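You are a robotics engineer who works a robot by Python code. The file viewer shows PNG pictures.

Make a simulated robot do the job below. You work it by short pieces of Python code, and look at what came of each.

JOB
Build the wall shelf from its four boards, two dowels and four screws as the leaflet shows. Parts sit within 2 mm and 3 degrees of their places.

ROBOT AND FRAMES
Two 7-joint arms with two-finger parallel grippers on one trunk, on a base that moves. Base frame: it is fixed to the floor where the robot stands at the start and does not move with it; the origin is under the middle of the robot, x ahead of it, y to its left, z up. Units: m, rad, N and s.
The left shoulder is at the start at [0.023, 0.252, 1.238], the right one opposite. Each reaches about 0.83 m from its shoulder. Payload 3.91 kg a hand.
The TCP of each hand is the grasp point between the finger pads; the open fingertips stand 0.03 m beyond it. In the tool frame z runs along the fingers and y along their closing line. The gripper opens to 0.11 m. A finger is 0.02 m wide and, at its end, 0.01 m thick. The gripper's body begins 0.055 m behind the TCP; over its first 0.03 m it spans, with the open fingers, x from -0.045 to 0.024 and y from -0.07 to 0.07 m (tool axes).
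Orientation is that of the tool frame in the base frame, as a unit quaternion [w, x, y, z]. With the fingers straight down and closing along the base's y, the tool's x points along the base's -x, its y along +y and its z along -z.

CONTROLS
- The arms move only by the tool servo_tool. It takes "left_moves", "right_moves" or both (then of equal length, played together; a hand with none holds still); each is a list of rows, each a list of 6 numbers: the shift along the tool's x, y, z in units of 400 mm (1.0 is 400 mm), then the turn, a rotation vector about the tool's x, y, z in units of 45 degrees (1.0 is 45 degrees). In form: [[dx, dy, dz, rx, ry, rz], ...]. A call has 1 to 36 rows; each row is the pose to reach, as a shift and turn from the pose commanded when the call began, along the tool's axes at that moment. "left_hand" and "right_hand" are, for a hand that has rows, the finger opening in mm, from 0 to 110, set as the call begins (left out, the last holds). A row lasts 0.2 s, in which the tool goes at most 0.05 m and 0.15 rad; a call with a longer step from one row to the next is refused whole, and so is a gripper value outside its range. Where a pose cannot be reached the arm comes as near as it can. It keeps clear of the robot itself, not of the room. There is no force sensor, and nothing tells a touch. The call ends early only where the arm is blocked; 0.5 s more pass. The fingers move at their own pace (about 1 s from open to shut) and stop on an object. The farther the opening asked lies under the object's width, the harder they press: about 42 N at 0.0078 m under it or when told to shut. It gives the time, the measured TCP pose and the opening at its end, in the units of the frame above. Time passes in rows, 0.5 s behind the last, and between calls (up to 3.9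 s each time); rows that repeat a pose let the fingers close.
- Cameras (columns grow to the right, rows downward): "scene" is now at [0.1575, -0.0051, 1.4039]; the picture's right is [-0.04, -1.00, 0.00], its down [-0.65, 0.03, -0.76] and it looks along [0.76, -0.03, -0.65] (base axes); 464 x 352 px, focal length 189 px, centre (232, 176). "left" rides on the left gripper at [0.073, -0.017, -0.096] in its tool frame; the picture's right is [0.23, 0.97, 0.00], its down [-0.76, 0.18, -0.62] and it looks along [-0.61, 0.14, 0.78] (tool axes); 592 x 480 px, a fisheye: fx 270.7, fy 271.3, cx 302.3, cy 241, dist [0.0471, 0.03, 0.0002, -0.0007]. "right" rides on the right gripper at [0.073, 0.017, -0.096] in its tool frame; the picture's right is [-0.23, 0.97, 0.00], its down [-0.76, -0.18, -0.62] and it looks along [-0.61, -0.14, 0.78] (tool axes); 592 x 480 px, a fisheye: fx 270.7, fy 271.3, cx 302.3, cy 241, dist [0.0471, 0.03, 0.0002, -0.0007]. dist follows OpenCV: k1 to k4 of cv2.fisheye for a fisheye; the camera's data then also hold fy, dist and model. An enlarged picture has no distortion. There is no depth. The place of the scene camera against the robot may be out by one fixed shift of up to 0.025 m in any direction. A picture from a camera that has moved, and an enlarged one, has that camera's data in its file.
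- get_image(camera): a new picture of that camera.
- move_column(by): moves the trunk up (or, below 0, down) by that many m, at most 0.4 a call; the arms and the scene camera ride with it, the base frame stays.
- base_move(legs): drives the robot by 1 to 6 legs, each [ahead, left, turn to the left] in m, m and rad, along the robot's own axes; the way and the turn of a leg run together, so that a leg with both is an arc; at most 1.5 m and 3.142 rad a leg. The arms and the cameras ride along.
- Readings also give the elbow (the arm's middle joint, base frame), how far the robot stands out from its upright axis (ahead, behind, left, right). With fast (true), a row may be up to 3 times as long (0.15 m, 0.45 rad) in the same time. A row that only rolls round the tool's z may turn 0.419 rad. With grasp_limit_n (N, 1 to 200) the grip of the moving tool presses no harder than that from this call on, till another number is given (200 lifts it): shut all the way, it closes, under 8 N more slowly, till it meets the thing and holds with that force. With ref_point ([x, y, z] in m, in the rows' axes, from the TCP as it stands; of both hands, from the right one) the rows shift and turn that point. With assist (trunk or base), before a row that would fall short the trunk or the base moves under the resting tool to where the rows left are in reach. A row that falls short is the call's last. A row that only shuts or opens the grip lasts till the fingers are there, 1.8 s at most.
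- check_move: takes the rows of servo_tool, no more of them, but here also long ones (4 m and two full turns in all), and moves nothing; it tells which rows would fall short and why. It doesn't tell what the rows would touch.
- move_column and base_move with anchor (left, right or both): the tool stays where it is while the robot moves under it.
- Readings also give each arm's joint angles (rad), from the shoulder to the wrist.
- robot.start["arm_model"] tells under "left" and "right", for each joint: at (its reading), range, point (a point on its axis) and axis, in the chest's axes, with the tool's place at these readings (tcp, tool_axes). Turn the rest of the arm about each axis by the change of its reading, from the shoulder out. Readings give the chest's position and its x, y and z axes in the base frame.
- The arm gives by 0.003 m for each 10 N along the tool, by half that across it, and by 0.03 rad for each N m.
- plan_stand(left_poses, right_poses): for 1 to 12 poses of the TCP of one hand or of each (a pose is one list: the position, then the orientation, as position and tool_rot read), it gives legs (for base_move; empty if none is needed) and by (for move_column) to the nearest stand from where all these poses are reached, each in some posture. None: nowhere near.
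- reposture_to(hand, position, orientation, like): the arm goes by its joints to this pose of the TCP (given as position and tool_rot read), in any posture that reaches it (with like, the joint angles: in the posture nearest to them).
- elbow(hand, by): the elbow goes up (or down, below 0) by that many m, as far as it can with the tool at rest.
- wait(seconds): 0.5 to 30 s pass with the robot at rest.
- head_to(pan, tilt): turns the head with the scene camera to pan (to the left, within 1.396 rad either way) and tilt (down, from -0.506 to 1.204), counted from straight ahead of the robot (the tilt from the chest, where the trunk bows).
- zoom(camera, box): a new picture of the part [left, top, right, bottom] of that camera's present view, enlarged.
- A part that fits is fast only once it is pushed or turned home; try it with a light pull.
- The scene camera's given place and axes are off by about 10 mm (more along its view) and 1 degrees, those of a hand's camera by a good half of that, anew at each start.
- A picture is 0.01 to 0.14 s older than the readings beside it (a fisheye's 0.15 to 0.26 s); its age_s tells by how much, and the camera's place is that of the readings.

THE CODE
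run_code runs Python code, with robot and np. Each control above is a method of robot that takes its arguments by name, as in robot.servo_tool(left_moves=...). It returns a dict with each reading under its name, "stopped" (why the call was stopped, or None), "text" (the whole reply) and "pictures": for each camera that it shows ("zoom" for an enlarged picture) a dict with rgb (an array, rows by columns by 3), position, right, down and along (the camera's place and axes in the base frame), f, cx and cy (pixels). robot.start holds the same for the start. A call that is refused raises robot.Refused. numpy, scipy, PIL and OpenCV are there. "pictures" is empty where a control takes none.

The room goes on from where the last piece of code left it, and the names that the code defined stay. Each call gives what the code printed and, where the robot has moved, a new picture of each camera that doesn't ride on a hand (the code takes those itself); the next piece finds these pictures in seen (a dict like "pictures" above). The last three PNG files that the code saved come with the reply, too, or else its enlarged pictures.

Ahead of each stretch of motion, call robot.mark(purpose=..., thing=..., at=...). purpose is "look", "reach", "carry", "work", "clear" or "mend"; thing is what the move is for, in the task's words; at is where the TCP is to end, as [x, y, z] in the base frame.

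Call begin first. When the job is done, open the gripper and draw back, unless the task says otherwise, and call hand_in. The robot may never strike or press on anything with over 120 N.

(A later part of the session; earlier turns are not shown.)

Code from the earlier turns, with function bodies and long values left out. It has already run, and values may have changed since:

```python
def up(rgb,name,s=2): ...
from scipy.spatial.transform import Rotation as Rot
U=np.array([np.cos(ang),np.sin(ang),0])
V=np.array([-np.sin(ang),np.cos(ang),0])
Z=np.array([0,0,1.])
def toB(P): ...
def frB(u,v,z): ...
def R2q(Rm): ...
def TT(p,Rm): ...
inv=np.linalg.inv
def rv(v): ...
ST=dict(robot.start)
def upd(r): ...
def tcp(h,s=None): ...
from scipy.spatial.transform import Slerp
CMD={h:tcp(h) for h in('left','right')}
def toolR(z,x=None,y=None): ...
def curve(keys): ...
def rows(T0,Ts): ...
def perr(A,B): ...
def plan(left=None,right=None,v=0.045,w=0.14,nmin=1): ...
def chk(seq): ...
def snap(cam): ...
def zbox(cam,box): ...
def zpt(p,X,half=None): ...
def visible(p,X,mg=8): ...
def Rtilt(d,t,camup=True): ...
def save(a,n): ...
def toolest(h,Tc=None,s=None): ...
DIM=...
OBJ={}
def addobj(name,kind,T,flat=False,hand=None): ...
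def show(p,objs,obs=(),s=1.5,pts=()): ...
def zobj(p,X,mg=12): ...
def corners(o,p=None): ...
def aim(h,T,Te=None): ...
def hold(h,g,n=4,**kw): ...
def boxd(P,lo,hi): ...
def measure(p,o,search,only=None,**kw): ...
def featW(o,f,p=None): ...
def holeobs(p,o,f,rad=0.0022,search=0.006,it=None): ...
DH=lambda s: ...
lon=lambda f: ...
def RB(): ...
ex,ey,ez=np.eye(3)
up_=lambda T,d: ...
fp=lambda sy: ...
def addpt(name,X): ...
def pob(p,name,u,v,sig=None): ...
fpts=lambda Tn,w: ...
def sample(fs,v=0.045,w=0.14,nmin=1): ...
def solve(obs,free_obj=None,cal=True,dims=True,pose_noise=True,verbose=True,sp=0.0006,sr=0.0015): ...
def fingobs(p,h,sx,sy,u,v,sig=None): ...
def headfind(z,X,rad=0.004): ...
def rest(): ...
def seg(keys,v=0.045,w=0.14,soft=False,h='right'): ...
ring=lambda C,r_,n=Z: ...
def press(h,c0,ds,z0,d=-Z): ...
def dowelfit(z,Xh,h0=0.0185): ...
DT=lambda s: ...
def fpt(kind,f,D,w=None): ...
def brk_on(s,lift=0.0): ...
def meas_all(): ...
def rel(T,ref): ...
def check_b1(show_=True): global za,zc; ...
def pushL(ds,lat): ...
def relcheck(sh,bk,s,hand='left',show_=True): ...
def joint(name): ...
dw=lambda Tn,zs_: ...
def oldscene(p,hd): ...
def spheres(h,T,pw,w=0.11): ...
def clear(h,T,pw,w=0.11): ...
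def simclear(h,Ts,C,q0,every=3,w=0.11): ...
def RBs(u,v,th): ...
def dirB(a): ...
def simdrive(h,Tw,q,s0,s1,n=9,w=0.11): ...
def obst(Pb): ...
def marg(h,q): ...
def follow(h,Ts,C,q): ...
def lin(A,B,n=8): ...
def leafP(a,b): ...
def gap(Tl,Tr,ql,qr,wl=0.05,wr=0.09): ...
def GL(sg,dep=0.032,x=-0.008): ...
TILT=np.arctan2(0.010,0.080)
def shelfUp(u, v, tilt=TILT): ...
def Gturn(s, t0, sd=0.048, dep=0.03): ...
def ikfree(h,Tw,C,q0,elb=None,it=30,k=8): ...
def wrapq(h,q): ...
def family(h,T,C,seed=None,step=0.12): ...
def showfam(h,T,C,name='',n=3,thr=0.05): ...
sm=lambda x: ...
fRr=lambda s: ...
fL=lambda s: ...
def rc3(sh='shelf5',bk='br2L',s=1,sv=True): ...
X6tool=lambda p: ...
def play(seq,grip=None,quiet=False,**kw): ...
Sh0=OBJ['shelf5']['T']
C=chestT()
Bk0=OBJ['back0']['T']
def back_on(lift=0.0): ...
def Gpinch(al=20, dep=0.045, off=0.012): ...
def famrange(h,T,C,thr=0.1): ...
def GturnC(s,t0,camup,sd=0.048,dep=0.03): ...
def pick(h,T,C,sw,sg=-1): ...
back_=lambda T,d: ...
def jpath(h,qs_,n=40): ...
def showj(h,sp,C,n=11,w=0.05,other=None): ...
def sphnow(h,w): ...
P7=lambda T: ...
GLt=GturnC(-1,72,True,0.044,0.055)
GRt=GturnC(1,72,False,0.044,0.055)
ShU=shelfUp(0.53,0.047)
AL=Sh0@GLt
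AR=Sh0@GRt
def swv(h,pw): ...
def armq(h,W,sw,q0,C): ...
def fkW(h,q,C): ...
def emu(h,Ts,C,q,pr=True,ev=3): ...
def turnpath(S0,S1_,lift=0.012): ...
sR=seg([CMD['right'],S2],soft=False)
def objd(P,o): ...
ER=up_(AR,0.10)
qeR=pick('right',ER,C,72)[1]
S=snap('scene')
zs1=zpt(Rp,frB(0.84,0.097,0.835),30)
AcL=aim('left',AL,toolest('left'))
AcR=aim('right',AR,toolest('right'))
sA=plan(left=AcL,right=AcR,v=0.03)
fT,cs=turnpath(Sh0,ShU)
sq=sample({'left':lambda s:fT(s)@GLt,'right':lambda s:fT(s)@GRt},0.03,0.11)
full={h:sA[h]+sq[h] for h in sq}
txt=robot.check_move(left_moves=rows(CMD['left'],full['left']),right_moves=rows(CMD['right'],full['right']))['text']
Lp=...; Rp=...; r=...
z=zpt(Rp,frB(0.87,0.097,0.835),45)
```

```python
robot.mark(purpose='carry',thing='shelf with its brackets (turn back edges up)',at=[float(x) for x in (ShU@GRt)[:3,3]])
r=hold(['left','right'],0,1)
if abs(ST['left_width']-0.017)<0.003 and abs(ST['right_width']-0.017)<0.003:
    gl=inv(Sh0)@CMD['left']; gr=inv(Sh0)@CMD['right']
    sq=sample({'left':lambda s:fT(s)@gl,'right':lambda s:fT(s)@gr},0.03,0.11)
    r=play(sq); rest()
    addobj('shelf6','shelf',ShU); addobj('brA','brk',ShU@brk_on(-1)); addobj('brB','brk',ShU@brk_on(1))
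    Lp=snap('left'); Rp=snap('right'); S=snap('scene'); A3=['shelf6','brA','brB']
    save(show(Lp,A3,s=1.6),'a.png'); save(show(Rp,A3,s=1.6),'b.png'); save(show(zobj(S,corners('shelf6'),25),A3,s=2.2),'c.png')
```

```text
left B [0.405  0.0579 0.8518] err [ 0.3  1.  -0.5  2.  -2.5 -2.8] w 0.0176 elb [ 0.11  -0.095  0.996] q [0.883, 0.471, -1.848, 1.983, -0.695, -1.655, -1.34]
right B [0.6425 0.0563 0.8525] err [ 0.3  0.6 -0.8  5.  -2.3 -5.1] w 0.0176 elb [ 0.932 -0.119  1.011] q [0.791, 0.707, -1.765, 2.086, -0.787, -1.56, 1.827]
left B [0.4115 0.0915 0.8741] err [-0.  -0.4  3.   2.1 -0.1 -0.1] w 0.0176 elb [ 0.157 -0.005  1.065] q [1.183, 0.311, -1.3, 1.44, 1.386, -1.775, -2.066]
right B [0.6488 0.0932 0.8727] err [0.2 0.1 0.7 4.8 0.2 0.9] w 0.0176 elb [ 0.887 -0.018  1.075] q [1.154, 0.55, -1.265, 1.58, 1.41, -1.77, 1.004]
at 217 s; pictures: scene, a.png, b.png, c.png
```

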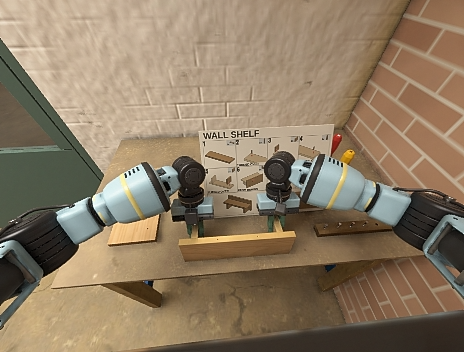

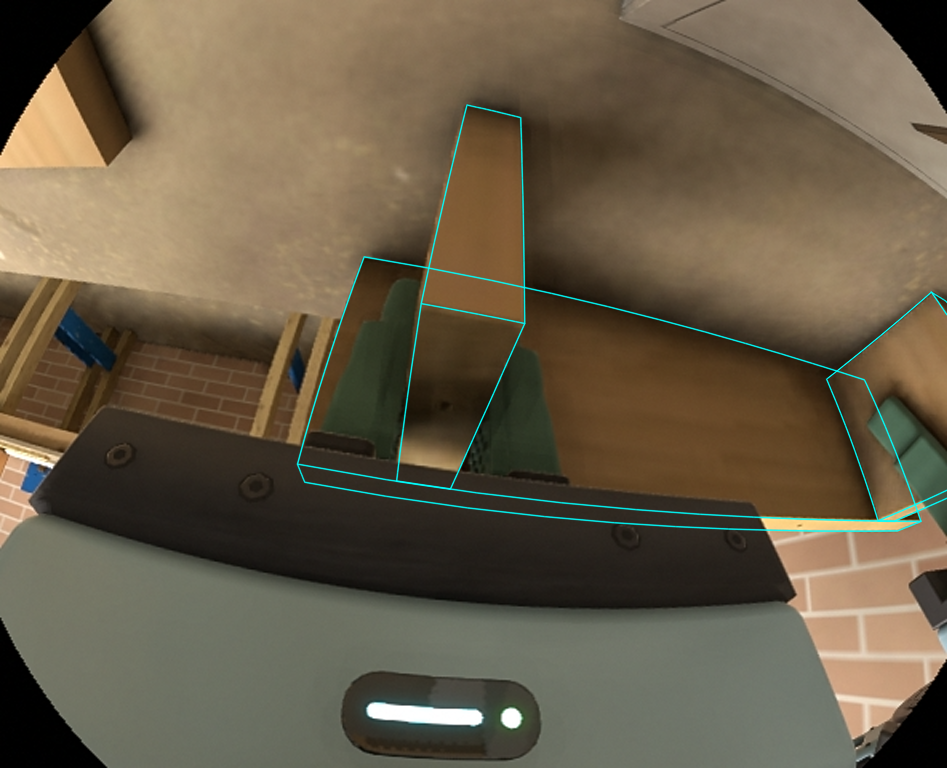

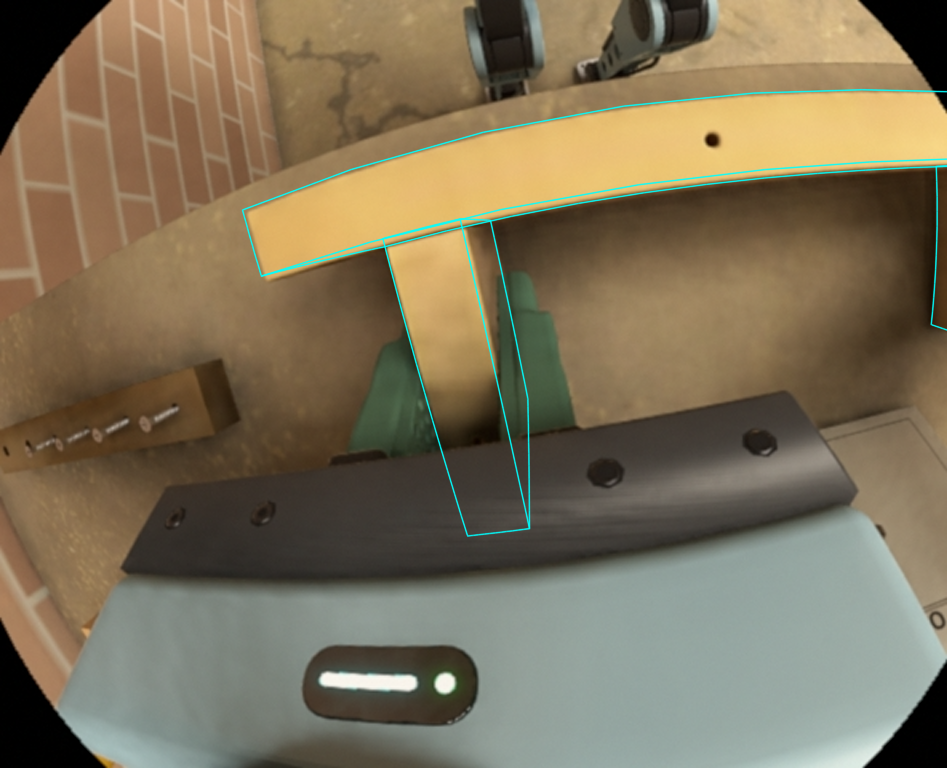

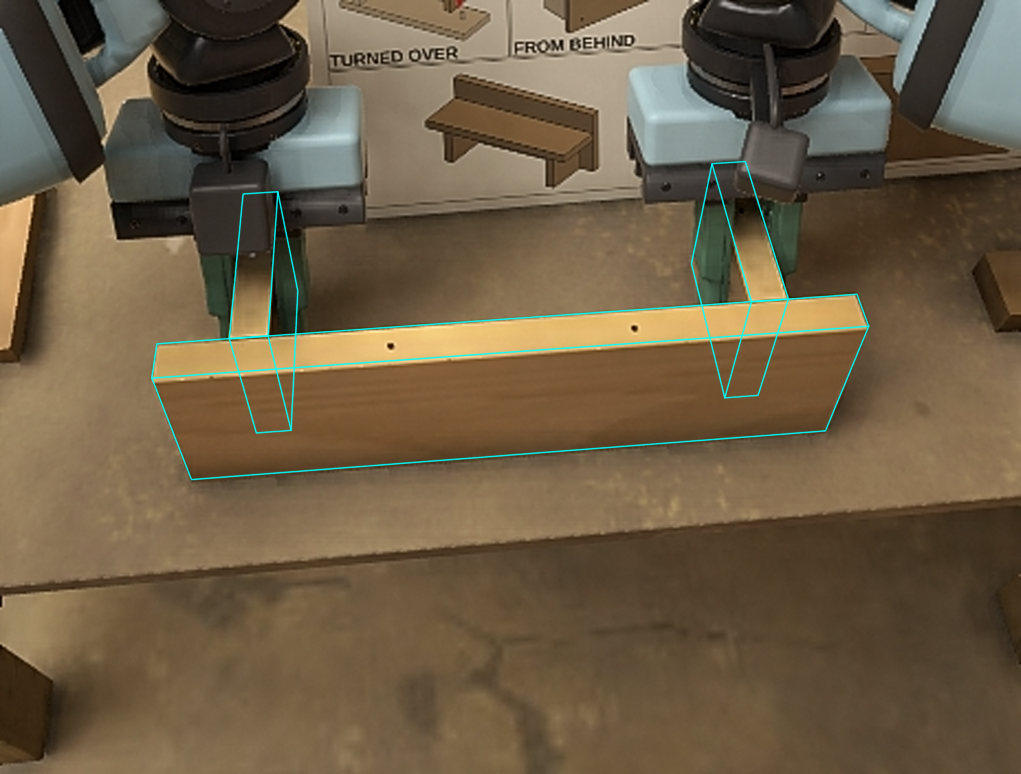

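```python
bx=-Bk0[:3,0] if Bk0[:3,0]@V<0 else Bk0[:3,0]; far=Bk0[:3,3]+bx*DIM['Lb']/2
RD=Rtilt(bx,48); tipoff=RD@np.array([-0.01,0,0.03])
def hookT(gap): p_=far+bx*(0.011*np.tan(np.radians(48))+gap); p_[2]=0.807; return TT(p_-tipoff,RD)
D0=hookT(0.012); D2=up_(hookT(0),-V*0.160); print(toB(D0[:3,3]),toB(D2[:3,3]))
cL=CMD['left']; cR=CMD['right']
kL=[cL,back_(cL,0.03),TT(back_(cL,0.075)[:3,3]-V*0.015+Z*0.005,rv(U*np.radians(12))@cL[:3,:3]),TT(frB(0.29,0.2,0.955),curve([cL,D0])(0.65)[:3,:3]),up_(D0,Z*0.055-V*0.02),up_(D0,0.015),D0]
RV=toolR(-Z,x=-V); WR=TT(frB(0.819,0.097,0.935),RV)
kR=[cR,back_(cR,0.03),TT(back_(cR,0.075)[:3,3]-V*0.015+Z*0.005,rv(U*np.radians(10))@cR[:3,:3]),TT(frB(0.75,0.10,0.965),RV),WR]
fl_=curve(kL); fr_=curve(kR); sq=plan(left=fl_,right=lambda s:fr_(min(1,s*1.0))); print(len(sq['left']))
for h in('left','right'):
    o=emu(h,sq[h],C,ST[h+'_joint angles'],ev=2); rec=[]
    for T,(q,e,pw) in zip(sq[h],o):
        P,R_=spheres(h,T,pw,0.04); rec.append([(np.min([objd(P,k) for k in ks],0)-R_).min() for ks in(A3,['back0'])]+[clear(h,T,pw,0.04)[0]])
    print(np.array(rec).T.round(3))
    if h=='left': oL=o
o=emu('left',seg([D0,D2],h='left'),C,oL[-1][0]); chk(sq)
```

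```text
[0.1892 0.4264 0.8345] [0.1895 0.2544 0.8345]
18
0 e0.0000 [ 1.21  0.3  -1.29  1.42  1.4  -1.79 -2.08] sw 65 elb [ 0.16 -0.    1.07] [0.028 0.427 0.689]
2 e0.0000 [ 1.28  0.36 -1.26  1.63  1.34 -1.8  -1.95] sw 66 elb [0.14 0.01 1.1 ] [0.062 0.43  0.689]
4 e0.0000 [ 1.32  0.48 -1.26  1.82  1.18 -1.74 -1.92] sw 69 elb [ 0.1  -0.    1.11] [0.095 0.463 0.722]
6 e0.0000 [ 1.3   0.66 -1.28  1.88  0.95 -1.56 -2.01] sw 73 elb [ 0.05 -0.03  1.12] [0.091 0.518 0.786]
8 e0.0000 [ 1.28  0.75 -1.27  1.79  0.79 -1.34 -2.11] sw 76 elb [ 0.03 -0.05  1.12] [0.116 0.561 0.838]
10 e0.0000 [ 1.29  0.72 -1.26  1.54  0.72 -1.11 -2.24] sw 77 elb [ 0.04 -0.04  1.12] [0.13  0.596 0.869]
12 e0.0000 [ 1.27  0.59 -1.26  1.17  0.64 -0.81 -2.33] sw 76 elb [ 0.07 -0.02  1.11] [0.163 0.624 0.869]
14 e0.0000 [ 1.25  0.38 -1.28  0.7   0.67 -0.5  -2.45] sw 76 elb [ 0.14 -0.    1.09] [0.181 0.627 0.869]
16 e0.0000 [ 1.25  0.31 -1.28  0.55  0.72 -0.42 -2.53] sw 76 elb [0.16 0.   1.08] [0.182 0.627 0.869]
17 e0.0000 [ 1.25  0.3  -1.28  0.54  0.72 -0.42 -2.53] sw 76 elb [0.16 0.   1.08] [0.182 0.627 0.869]
[[0.004 0.004 0.019 0.035 0.042 0.051 0.078 0.112 0.143 0.164 0.188 0.212 0.223 0.206 0.193 0.184 0.18  0.18 ]
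 [0.109 0.122 0.139 0.146 0.137 0.121 0.108 0.104 0.104 0.102 0.098 0.088 0.069 0.038 0.02  0.01  0.005 0.005]
 [0.028 0.038 0.062 0.082 0.096 0.089 0.095 0.11  0.116 0.12  0.13  0.145 0.163 0.179 0.181 0.182 0.182 0.182]]
0 e0.0000 [ 1.16  0.55 -1.26  1.56  1.42 -1.78  0.99] sw 71 elb [ 0.88 -0.02  1.08] [0.055 0.171 0.228]
2 e0.0000 [ 1.21  0.55 -1.24  1.59  1.44 -1.82  1.02] sw 70 elb [ 0.89 -0.01  1.09] [0.063 0.175 0.226]
4 e0.0000 [ 1.25  0.6  -1.21  1.73  1.4  -1.81  1.09] sw 70 elb [ 0.9  -0.01  1.1 ] [0.086 0.193 0.213]
6 e0.0000 [ 1.26  0.68 -1.19  1.85  1.37 -1.8   1.12] sw 71 elb [ 0.92 -0.02  1.12] [0.106 0.202 0.189]
8 e0.0000 [ 1.24  0.84 -1.16  1.98  1.32 -1.74  1.07] sw 74 elb [ 0.96 -0.05  1.13] [0.119 0.183 0.147]
10 e0.0000 [ 1.2   0.97 -1.15  2.05  1.26 -1.66  1.02] sw 77 elb [ 1.   -0.08  1.14] [0.12  0.167 0.117]
12 e0.0000 [ 1.16  1.05 -1.14  2.04  1.26 -1.6   0.94] sw 80 elb [ 1.01 -0.11  1.14] [0.115 0.15  0.1  ]
14 e0.0000 [ 1.13  1.11 -1.15  2.01  1.25 -1.53  0.86] sw 83 elb [ 1.02 -0.12  1.15] [0.109 0.137 0.088]
16 e0.0000 [ 1.12  1.13 -1.15  2.    1.25 -1.52  0.84] sw 84 elb [ 1.03 -0.13  1.15] [0.107 0.133 0.085]
17 e0.0000 [ 1.12  1.13 -1.15  2.    1.25 -1.51  0.84] sw 84 elb [ 1.03 -0.13  1.15] [0.107 0.133 0.085]
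[[0.004 0.004 0.004 0.007 0.018 0.028 0.034 0.039 0.046 0.051 0.055 0.061 0.069 0.08  0.088 0.094 0.096 0.096]
 [0.322 0.327 0.335 0.342 0.349 0.357 0.373 0.395 0.418 0.437 0.452 0.464 0.476 0.488 0.496 0.501 0.503 0.503]
 [0.055 0.056 0.063 0.074 0.086 0.096 0.106 0.115 0.119 0.12  0.12  0.118 0.115 0.112 0.109 0.108 0.107 0.107]]
0 e0.0000 [ 1.21  0.4  -1.28  0.74  0.59 -0.49 -2.37] sw 76 elb [ 0.13 -0.01  1.08] [0.181 0.627 0.869]
3 e0.0000 [ 0.99  0.72 -1.21  1.43  0.25 -0.76 -2.02] sw 77 elb [ 0.03 -0.09  1.06] [0.16  0.627 0.869]
5 e0.0000 [ 0.9   0.81 -1.2   1.62  0.17 -0.83 -1.93] sw 78 elb [ 0.01 -0.12  1.06] [0.161 0.63  0.869]
every row is in reach
at 217 s; pictures: scene
```

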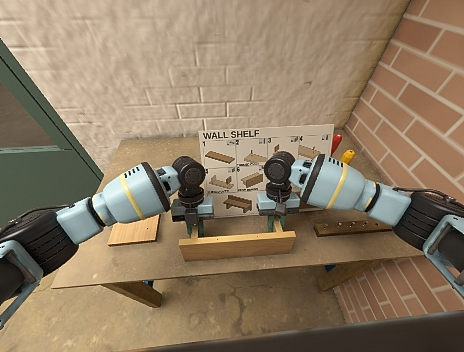

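```python
robot.mark(purpose='clear',thing='shelf with its brackets',at=[float(x) for x in kR[2][:3,3]])
r=play({h:[CMD[h].copy()] for h in CMD},grip={'left':56,'right':40},quiet=True)
robot.mark(purpose='reach',thing='back board',at=[float(x) for x in D0[:3,3]])
r=play(sq); rest()
Lp=snap('left'); Rp=snap('right'); S=snap('scene')
save(show(Lp,['back0'],s=1.6),'a.png'); save(show(Rp,A3,s=1.6),'b.png'); save(show(zobj(S,corners('shelf6'),25),A3,s=2.2),'c.png')
```

```text
left B [0.1885 0.4253 0.8341] err [-1.  -0.7 -0.4 -0.7  1.1 -0.9] w 0.0564 elb [0.15  0.007 1.084] q [1.248, 0.332, -1.328, 0.588, 0.721, -0.419, -2.478]
right B [0.819  0.0978 0.9353] err [ 0.3  0.7  0.3 -0.5  4.4 -2.8] w 0.0404 elb [ 1.033 -0.125  1.158] q [1.185, 1.147, -1.229, 2.014, 1.272, -1.485, 0.857]
at 223 s; pictures: scene, a.png, b.png, c.png
```

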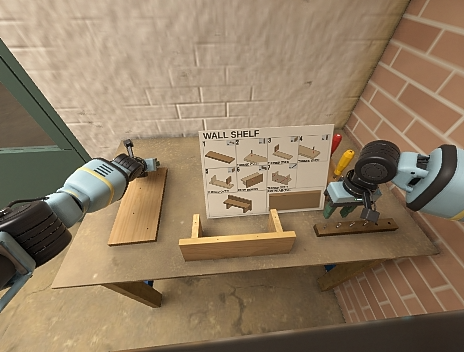

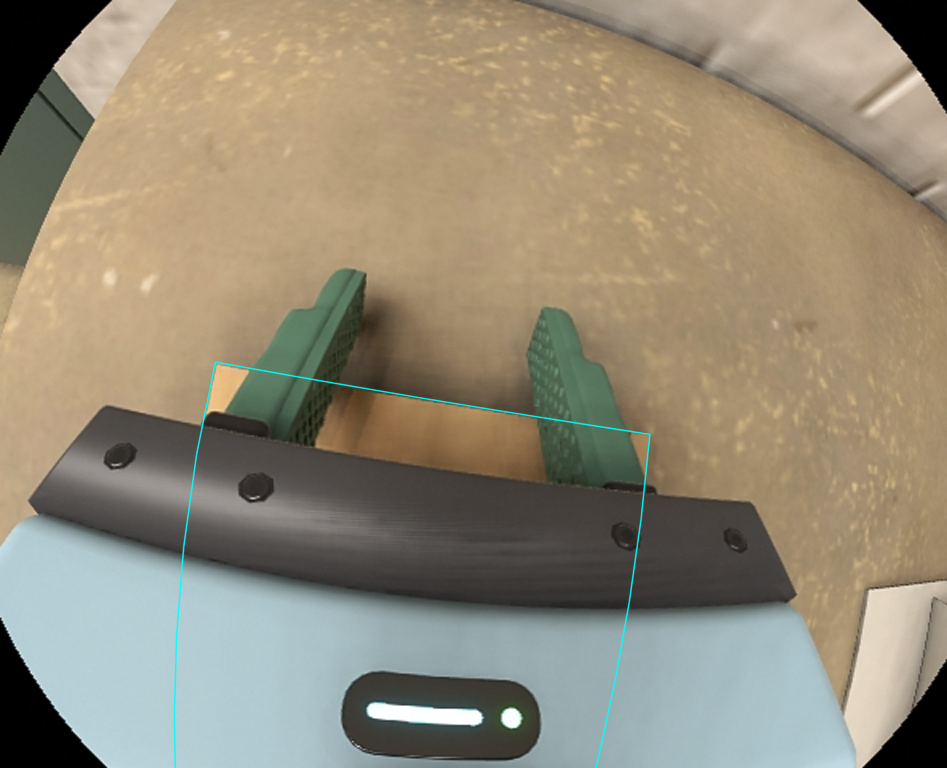

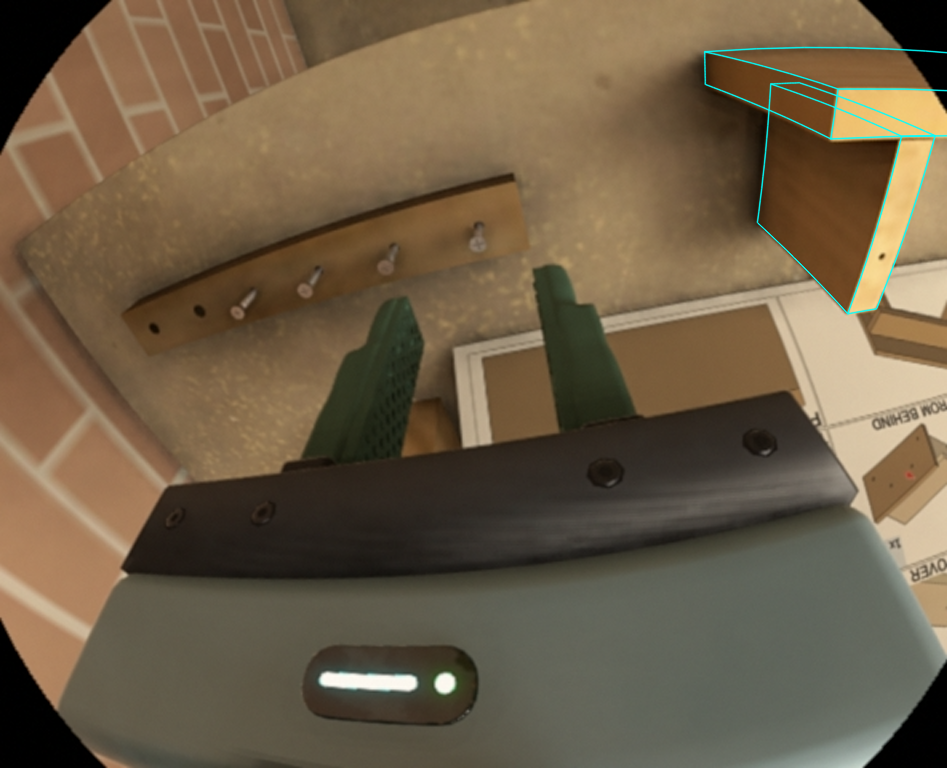

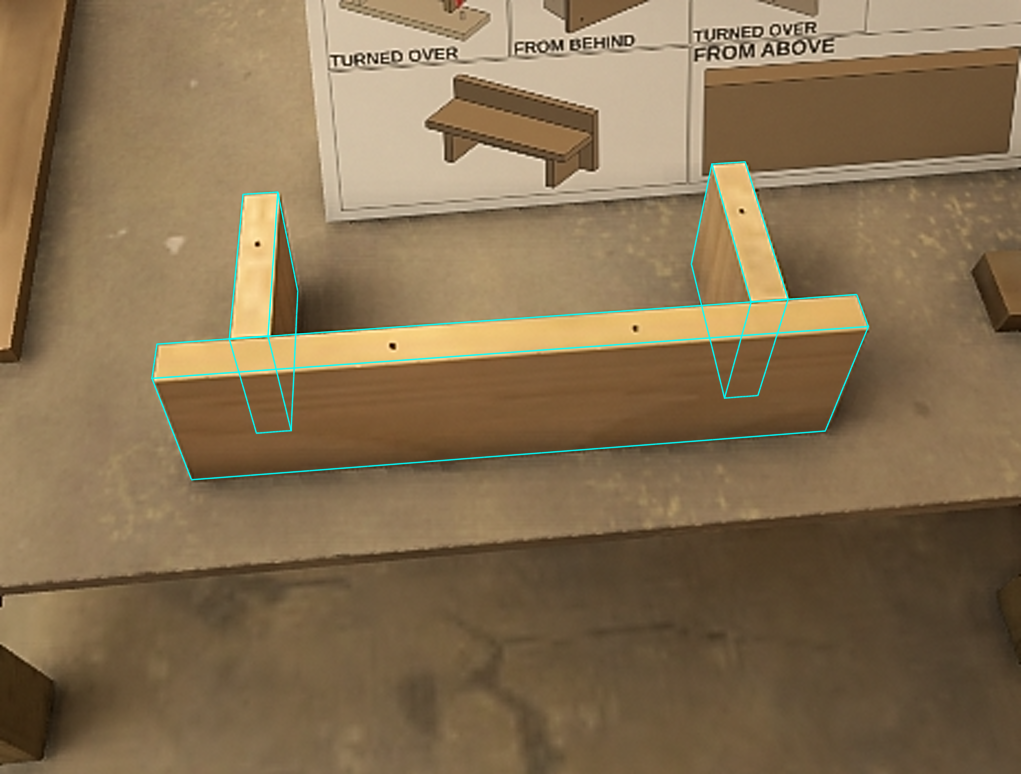

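```python
ShU6=OBJ['shelf6']['T']; BkF=ShU6@back_on()
FL=TT([0,0,0],rv(ey*np.pi)); Bk1=up_(Bk0,-V*0.16)@FL; GP=Gpinch()
P1=Bk1@GP; P0p=back_(P1,0.07)
def flipf(B0,B1,G,pmax=30,zw=0.10):
    x0=B0[:3,0]; y0=np.arctan2(x0@V,x0@U); R0=np.stack([U,V,Z],1)
    def Rn(yaw,p,ro): return R0@rv(ez*yaw)@rv(-ey*p)@rv(ex*ro)
    ro0=np.pi; ro1=-TILT; E0=inv(Rn(y0,0,ro0))@B0[:3,:3]; E1=inv(Rn(0,0,ro1))@B1[:3,:3]; sl=Slerp([0,1],Rot.from_matrix([E0,E1]))
    W=lambda T:T[:3,3]-T[:3,2]*0.19; W0,W1=W(B0@G),W(B1@G)
    def f(s):
        s=float(np.clip(s,0,1)); a=sm((s-0.10)/0.72); b=sm((s-0.05)/0.87)
        R_=Rn(y0*(1-b),np.radians(pmax)*np.sin(np.pi*s)**1.3,ro0+(ro1-ro0)*a)@sl(s).as_matrix()@G[:3,:3]
        w=W0+(W1-W0)*sm((s-0.15)/0.85)*[1,1,0]+Z*((W1-W0)[2]*(1-(1-s)**2.5)+zw*0*s)
        return TT(w+R_[:,2]*0.19,R_)
    return f
BkA=ShU6@back_on(0.03); ff=flipf(Bk1,BkA,GP)
sD=seg([D0,D2],h='left',soft=True); o=emu('left',sD,C,ST['left_joint angles'],pr=False)
Pab=up_(back_(P1,0.075),0.085)
kP=[D2,up_(D2,Z*0.03+V*0.004),TT(frB(0.17,0.10,0.94),curve([D2,P1])(0.4)[:3,:3]),TT(frB(0.13,-0.07,0.93),curve([D2,P1])(0.9)[:3,:3]),Pab]
sP=seg(kP,h='left',soft=True); o=emu('left',sP,C,o[-1][0])
addobj('back1','back',Bk1)
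print([min((objd(P,'back1')-R_).min(),(boxd(toB(P),[0,0,0.7],[1.16,0.65,0.8])-R_).min()).round(3) for P,R_ in[spheres('left',T,x[2],0.056) for T,x in zip(sP,o)]])
o=emu('left',seg([Pab,up_(P0p,0.01),back_(P1,0.04),P1],h='left'),C,o[-1][0]); qP1=o[-1][0]
sF=sample({'left':ff},0.04,0.13)['left']; print(len(sF)); o=emu('left',sF,C,qP1)
bp=np.array([[a*0.16,b*0.0725,c*0.009] for a in np.linspace(-1,1,9) for b in np.linspace(-1,1,5) for c in(-1,1)])
def bclear(sF,o,G):
    RS=sphnow('right',0.04)
    for i,(T,x) in enumerate(zip(sF,o)):
        Bt=T@inv(G); Pw=bp@Bt[:3,:3].T+Bt[:3,3]; Pb=toB(Pw); P,R_=spheres('left',T,x[2],0.018); lev=np.cross(Bt[:3,3]-(T[:3,3]+T[:3,2]*0.008),-Z)@T[:3,1]
        if i%2==0 or i==len(sF)-1: print(i,'tcp',toB(T[:3,3]).round(2),'zmin %.3f zmax %.2f Vmin %.2f leaf %.3f asm %.3f right %.3f | hand table %.3f asm %.3f lever %.3f'%(Pb[:,2].min(),Pb[:,2].max(),Pb[:,1].min(),obst(Pb)[:,0].min(),min(objd(Pw,k).min() for k in A3),(np.linalg.norm(Pw[:,None]-RS[0][None],axis=2)-RS[1]).min(),(boxd(toB(P),[0,0,0.7],[1.16,0.65,0.8])-R_).min(),min((objd(P,k)-R_).min() for k in A3),lev))
bclear(sF,o,GP)
```

```text
0 e0.0000 [ 0.95  0.84 -1.23  1.66  0.21 -0.85 -1.93] sw 80 elb [ 0.01 -0.11  1.07] [0.162 0.63  0.869]
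3 e0.0000 [ 0.96  1.02 -1.27  2.01  0.01 -1.02 -2.02] sw 84 elb [-0.03 -0.14  1.1 ] [0.192 0.644 0.869]
6 e0.0000 [ 0.77  1.25 -1.4   2.31 -0.52 -1.11 -2.02] sw 98 elb [-0.07 -0.21  1.13] [0.248 0.699 0.869]
9 e0.0000 [ 0.63  1.43 -1.52  2.4  -1.02 -1.15 -2.07] sw 121 elb [-0.09 -0.25  1.17] [0.3   0.742 0.869]
12 e0.0000 [ 0.48  1.51 -1.67  2.29 -1.55 -1.26 -2.09] sw 157 elb [-0.09 -0.27  1.19] [0.353 0.794 0.869]
15 e0.0000 [ 0.35  1.43 -1.78  2.05 -1.84 -1.44 -2.16] sw -173 elb [-0.09 -0.28  1.17] [0.398 0.82  0.869]
17 e0.0000 [ 0.35  1.42 -1.78  2.03 -1.86 -1.46 -2.17] sw -171 elb [-0.09 -0.28  1.16] [0.402 0.82  0.869]
[np.float64(0.011), np.float64(0.039), np.float64(0.062), np.float64(0.074), np.float64(0.078), np.float64(0.079), np.float64(0.081), np.float64(0.086), np.float64(0.088), np.float64(0.085), np.float64(0.08), np.float64(0.076), np.float64(0.073), np.float64(0.057), np.float64(0.044), np.float64(0.041), np.float64(0.042), np.float64(0.042)]
0 e0.0000 [ 0.34  1.37 -1.78  1.96 -1.85 -1.47 -2.16] sw -170 elb [-0.08 -0.28  1.15] [0.401 0.82  0.869]
3 e0.0000 [ 0.41  1.16 -1.73  1.72 -1.77 -1.38 -2.1 ] sw 171 elb [-0.06 -0.26  1.08] [0.35  0.803 0.869]
4 e0.0000 [ 0.44  1.15 -1.72  1.73 -1.75 -1.34 -2.11] sw 163 elb [-0.06 -0.25  1.08] [0.335 0.791 0.869]
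40
0 e0.0000 [ 0.44  1.18 -1.71  1.77 -1.76 -1.36 -2.13] sw 163 elb [-0.06 -0.25  1.09] [0.334 0.791 0.869]
3 e0.0000 [ 0.47  1.3  -1.72  1.96 -1.99 -1.47 -2.07] sw 161 elb [-0.08 -0.26  1.13] [0.332 0.77  0.869]
6 e0.0000 [ 0.51  1.34 -1.73  2.03 -2.19 -1.54 -1.77] sw 157 elb [-0.08 -0.26  1.14] [0.344 0.749 0.869]
9 e0.0000 [ 0.56  1.35 -1.73  2.08 -2.3  -1.61 -1.44] sw 152 elb [-0.08 -0.25  1.14] [0.365 0.742 0.869]
12 e0.0000 [ 0.61  1.35 -1.74  2.11 -2.36 -1.66 -1.08] sw 147 elb [-0.08 -0.25  1.15] [0.387 0.744 0.869]
15 e0.0000 [ 0.65  1.34 -1.75  2.14 -2.36 -1.69 -0.7 ] sw 141 elb [-0.08 -0.25  1.15] [0.399 0.749 0.869]
18 e0.0000 [ 0.71  1.33 -1.76  2.16 -2.31 -1.68 -0.32] sw 135 elb [-0.08 -0.24  1.14] [0.388 0.75  0.869]
21 e0.0000 [ 0.76  1.31 -1.78  2.17 -2.24 -1.62  0.06] sw 129 elb [-0.08 -0.23  1.14] [0.364 0.742 0.869]
24 e0.0000 [ 0.83  1.28 -1.79  2.18 -2.18 -1.51  0.43] sw 124 elb [-0.08 -0.22  1.14] [0.325 0.706 0.869]
27 e0.0000 [ 0.89  1.25 -1.82  2.18 -2.13 -1.34  0.77] sw 119 elb [-0.07 -0.21  1.13] [0.284 0.662 0.869]
30 e0.0000 [ 0.98  1.2  -1.85  2.17 -2.11 -1.13  1.11] sw 114 elb [-0.07 -0.19  1.13] [0.247 0.616 0.848]
33 e0.0000 [ 1.09  1.14 -1.91  2.15 -2.13 -0.88  1.43] sw 110 elb [-0.06 -0.16  1.13] [0.22  0.574 0.8  ]
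36 e0.0000 [ 1.2   1.04 -1.96  2.1  -2.16 -0.57  1.53] sw 107 elb [-0.04 -0.13  1.13] [0.184 0.54  0.763]
39 e0.0000 [ 1.2   1.03 -1.95  2.09 -2.13 -0.5   1.49] sw 106 elb [-0.04 -0.13  1.13] [0.175 0.536 0.763]
0 tcp [ 0.14 -0.05  0.82] zmin 0.816 zmax 0.84 Vmin -0.06 leaf 0.167 asm 0.101 right 0.502 | hand table 0.018 asm 0.214 lever 0.001
2 tcp [ 0.15 -0.06  0.89] zmin 0.881 zmax 0.97 Vmin -0.08 leaf 0.141 asm 0.085 right 0.458 | hand table 0.075 asm 0.207 lever 0.004
4 tcp [ 0.17 -0.07  0.94] zmin 0.925 zmax 1.07 Vmin -0.11 leaf 0.141 asm 0.115 right 0.417 | hand table 0.109 asm 0.196 lever -0.016
6 tcp [ 0.18 -0.08  0.97] zmin 0.955 zmax 1.14 Vmin -0.14 leaf 0.187 asm 0.172 right 0.402 | hand table 0.129 asm 0.198 lever -0.037
8 tcp [ 0.19 -0.09  1.  ] zmin 0.980 zmax 1.20 Vmin -0.16 leaf 0.213 asm 0.202 right 0.401 | hand table 0.150 asm 0.207 lever -0.057
10 tcp [ 0.19 -0.09  1.02] zmin 1.000 zmax 1.25 Vmin -0.18 leaf 0.215 asm 0.210 right 0.411 | hand table 0.170 asm 0.221 lever -0.072
12 tcp [ 0.19 -0.09  1.04] zmin 1.016 zmax 1.28 Vmin -0.18 leaf 0.222 asm 0.218 right 0.424 | hand table 0.170 asm 0.231 lever -0.084
14 tcp [ 0.19 -0.09  1.05] zmin 1.030 zmax 1.31 Vmin -0.18 leaf 0.232 asm 0.226 right 0.425 | hand table 0.166 asm 0.237 lever -0.092
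16 tcp [ 0.2  -0.09  1.06] zmin 1.040 zmax 1.32 Vmin -0.16 leaf 0.239 asm 0.231 right 0.404 | hand table 0.161 asm 0.234 lever -0.095
18 tcp [ 0.2  -0.08  1.07] zmin 1.045 zmax 1.33 Vmin -0.13 leaf 0.240 asm 0.233 right 0.384 | hand table 0.156 asm 0.225 lever -0.093
20 tcp [ 0.2  -0.06  1.07] zmin 1.046 zmax 1.33 Vmin -0.09 leaf 0.241 asm 0.227 right 0.363 | hand table 0.151 asm 0.216 lever -0.087
22 tcp [ 0.21 -0.05  1.07] zmin 1.044 zmax 1.32 Vmin -0.07 leaf 0.241 asm 0.216 right 0.339 | hand table 0.145 asm 0.205 lever -0.077
24 tcp [ 0.23 -0.03  1.06] zmin 1.040 zmax 1.30 Vmin -0.05 leaf 0.243 asm 0.202 right 0.311 | hand table 0.140 asm 0.186 lever -0.064
26 tcp [ 0.25 -0.02  1.06] zmin 1.033 zmax 1.27 Vmin -0.04 leaf 0.233 asm 0.185 right 0.276 | hand table 0.134 asm 0.160 lever -0.047
28 tcp [ 0.27 -0.01  1.04] zmin 1.025 zmax 1.24 Vmin -0.03 leaf 0.193 asm 0.165 right 0.238 | hand table 0.129 asm 0.135 lever -0.028
30 tcp [0.29 0.   1.03] zmin 1.013 zmax 1.19 Vmin -0.02 leaf 0.159 asm 0.144 right 0.198 | hand table 0.123 asm 0.111 lever -0.007
32 tcp [0.32 0.   1.01] zmin 0.999 zmax 1.14 Vmin -0.02 leaf 0.140 asm 0.117 right 0.161 | hand table 0.112 asm 0.091 lever 0.014
34 tcp [0.36 0.01 0.99] zmin 0.962 zmax 1.08 Vmin -0.01 leaf 0.121 asm 0.075 right 0.096 | hand table 0.098 asm 0.068 lever 0.029
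36 tcp [0.38 0.01 0.96] zmin 0.930 zmax 0.99 Vmin -0.00 leaf 0.094 asm 0.041 right 0.061 | hand table 0.076 asm 0.032 lever 0.021
38 tcp [0.38 0.02 0.94] zmin 0.919 zmax 0.96 Vmin -0.00 leaf 0.083 asm 0.030 right 0.076 | hand table 0.069 asm 0.020 lever 0.017
39 tcp [0.38 0.02 0.94] zmin 0.919 zmax 0.95 Vmin -0.00 leaf 0.083 asm 0.030 right 0.077 | hand table 0.069 asm 0.019 lever 0.017
at 223 s; pictures: none, as the robot has not moved
```

```python
robot.mark(purpose='work',thing='back board (draw its end over the bench edge)',at=[float(x) for x in D2[:3,3]])
sD=seg([CMD['left'],D2],h='left',soft=True,v=0.03); chk({'left':sD+sP})
r=play({'left':sD})
if not r['stopped']:
    robot.mark(purpose='reach',thing='back board (pinch its end)',at=[float(x) for x in P1[:3,3]])
    r=play({'left':sP}); rest()
Lp=snap('left'); S=snap('scene'); save(show(Lp,['back1'],s=1.6),'a.png'); z=zobj(S,corners('back1'),15); save(show(z,['back1'],s=2.2),'b.png')
```

```text
every row is in reach
left B [0.1893 0.2575 0.8385] err [ 1.1  2.9  4.  10.7 -6.5 -3.3] w 0.0563 elb [ 0.008 -0.111  1.068] q [0.953, 0.836, -1.272, 1.632, 0.159, -0.815, -1.869]
left B [ 0.12   -0.1217  0.8933] err [-0.6 -0.  -0.7 -0.9  1.8  1.1] w 0.0568 elb [-0.088 -0.28   1.164] q [0.316, 1.421, -1.758, 2.023, -1.864, -1.461, -2.173]
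at 229 s; pictures: scene, a.png, b.png
```

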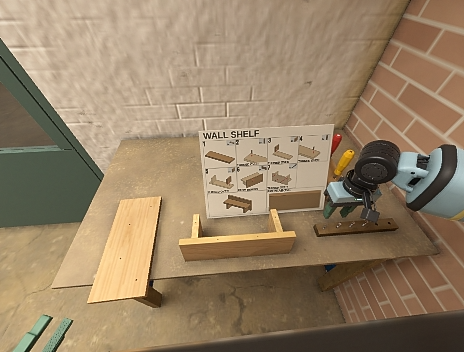

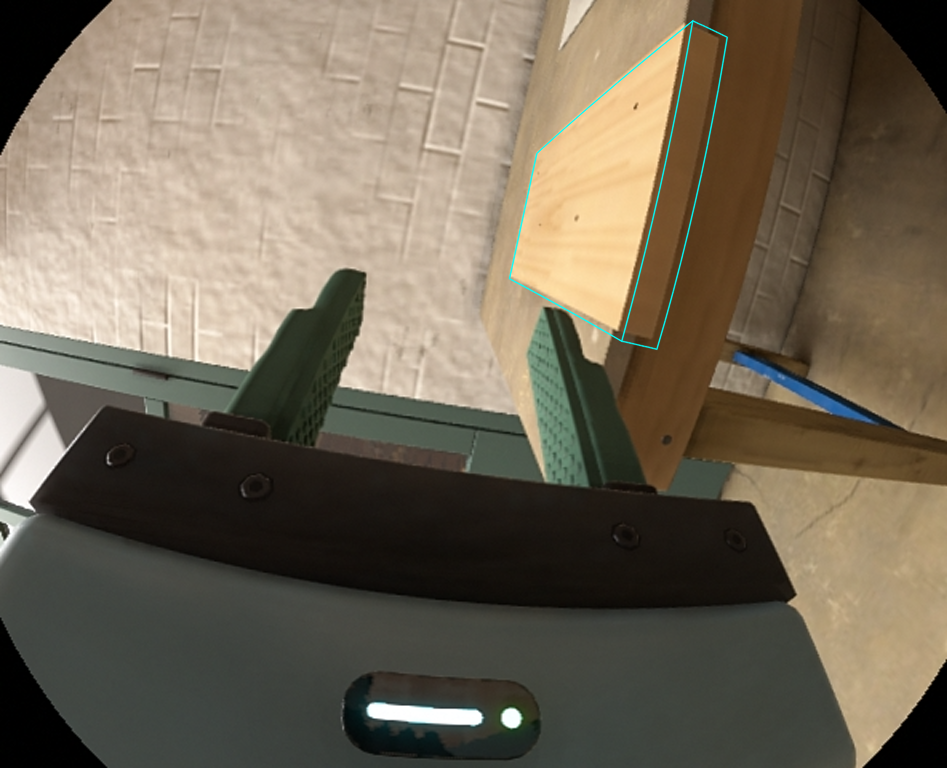

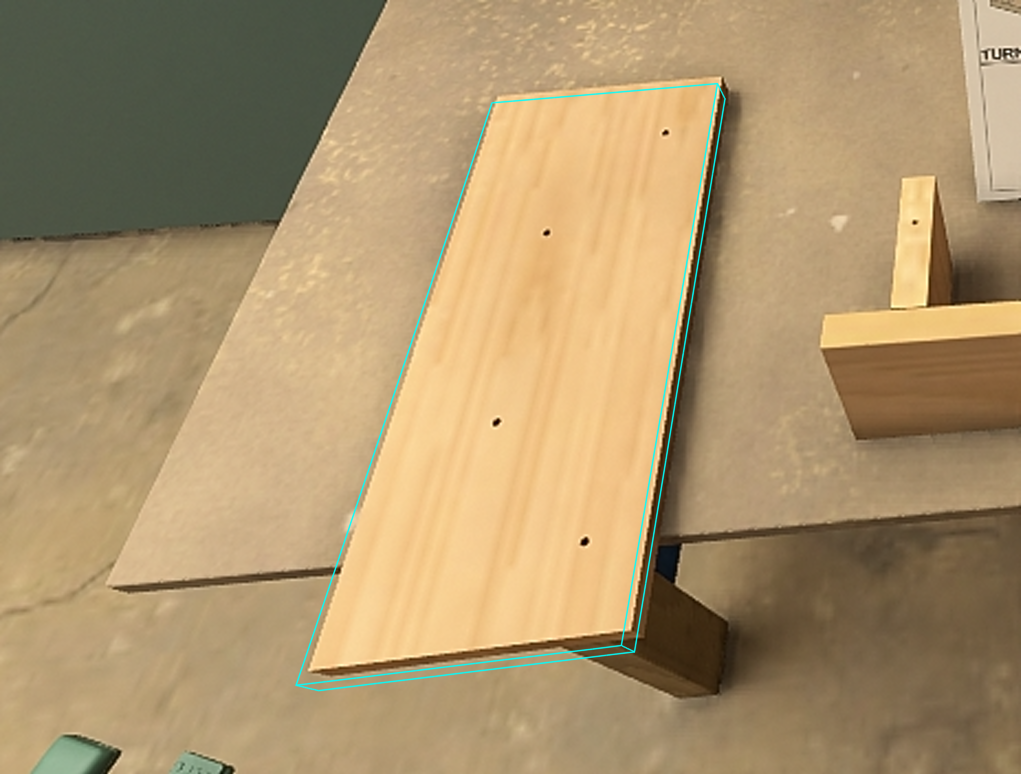

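```python
OBJ['back1']['T']=up_(Bk1,V*0.007+U*0.002); OBJ['back1']['flat']=True
zl=zobj(Lp,corners('back1'),10)
for sr_ in(0.004,0.002,0.001):
    it=[]; new=measure(z,'back1',sr_)+measure(zl,'back1',sr_)+sum([holeobs(S,'back1',('h',i,-1),it=it) for i in range(4)],[]); solve(new,cal=False,dims=False,verbose=False)
Bk1=OBJ['back1']['T']; print(toB(corners('back1')).round(4),[round(b['res'],1) for b in new]); save(show(z,['back1'],s=2.2),'b.png'); save(show(zl,['back1'],s=1.5),'a.png')
GP=Gpinch(20,0.043,0.012); P1=Bk1@GP; print(toB(P1[:3,3]),[toB(P1[:3,:3]@np.array([x,0,0.03])+P1[:3,3]).round(3) for x in(-0.01,0.01)])
sI=seg([CMD['left'],up_(back_(P1,0.072),0.025),back_(P1,0.055),P1],h='left',soft=True,v=0.035); o=emu('left',sI,C,ST['left_joint angles'])
print([(objd(P,'back1')-R_).min().round(3) for P,R_ in[spheres('left',T,x[2],0.056) for T,x in zip(sI,o)]])
ff=flipf(Bk1,BkA,GP); sF=sample({'left':ff},0.04,0.13)['left']; o=emu('left',sF,C,o[-1][0],pr=False)
rec=[]
for T,x in zip(sF,o):
    Bt=T@inv(GP); Pw=bp@Bt[:3,:3].T+Bt[:3,3]; P,R_=spheres('left',T,x[2],0.018); Pc=(Pw-C[:3,3])@C[:3,:3]
    rec.append(((np.linalg.norm(Pw[:,None]-P[None,:13],axis=2)-R_[:13]).min(),boxd(Pc,[-0.15,-0.22,-0.5],[0.17,0.22,0.3]).min(),marg('left',x[0])))
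print(np.array(rec).min(0)); chk({'left':sI+sF})
```

```text
[[ 0.13   -0.0576  0.818 ]
 [ 0.13   -0.0576  0.8001]
 [ 0.2753 -0.0527  0.8181]
 [ 0.2753 -0.0527  0.8001]
 [ 0.1191  0.2626  0.818 ]
 [ 0.1191  0.2626  0.8001]
 [ 0.2644  0.2675  0.818 ]
 [ 0.2644  0.2675  0.8001]] [0.1, 0.2, 0.2, 0.3, 0.2, 0.2, 0.7, 0.3, 0.3, 0.2, 0.6, 0.1, 0.2, 0.2, 0.2, 0.1, 0.1]
[ 0.146  -0.0449  0.8091] [array([ 0.146, -0.013,  0.809]), array([ 0.165, -0.019,  0.809])]
0 e0.0000 [ 0.32  1.38 -1.75  1.98 -1.85 -1.46 -2.16] sw -171 elb [-0.09 -0.28  1.15] [0.399 0.82  0.869]
3 e0.0000 [ 0.36  1.16 -1.72  1.7  -1.8  -1.41 -2.09] sw 177 elb [-0.06 -0.26  1.08] [0.364 0.814 0.869]
6 e0.0000 [ 0.42  1.15 -1.68  1.73 -1.75 -1.32 -2.11] sw 161 elb [-0.06 -0.25  1.08] [0.331 0.788 0.869]
7 e0.0000 [ 0.43  1.15 -1.68  1.73 -1.75 -1.32 -2.11] sw 160 elb [-0.06 -0.25  1.08] [0.33  0.787 0.869]
[np.float64(0.038), np.float64(0.028), np.float64(0.019), np.float64(0.008), np.float64(0.01), np.float64(0.012), np.float64(0.012), np.float64(0.012)]
[0.0621 0.     0.3233]
left hand would fall short: row 29, 30, 31, 32, 33, 34, 35, 36 (row 29: joint 4 at its end (1 is at the shoulder); short by 0.018 m and 3.84 rad; another posture of the arm reaches the last pose; with assist the robot looks for a place from which the rows are in reach)
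at 229 s; pictures: scene, b.png, a.png
```

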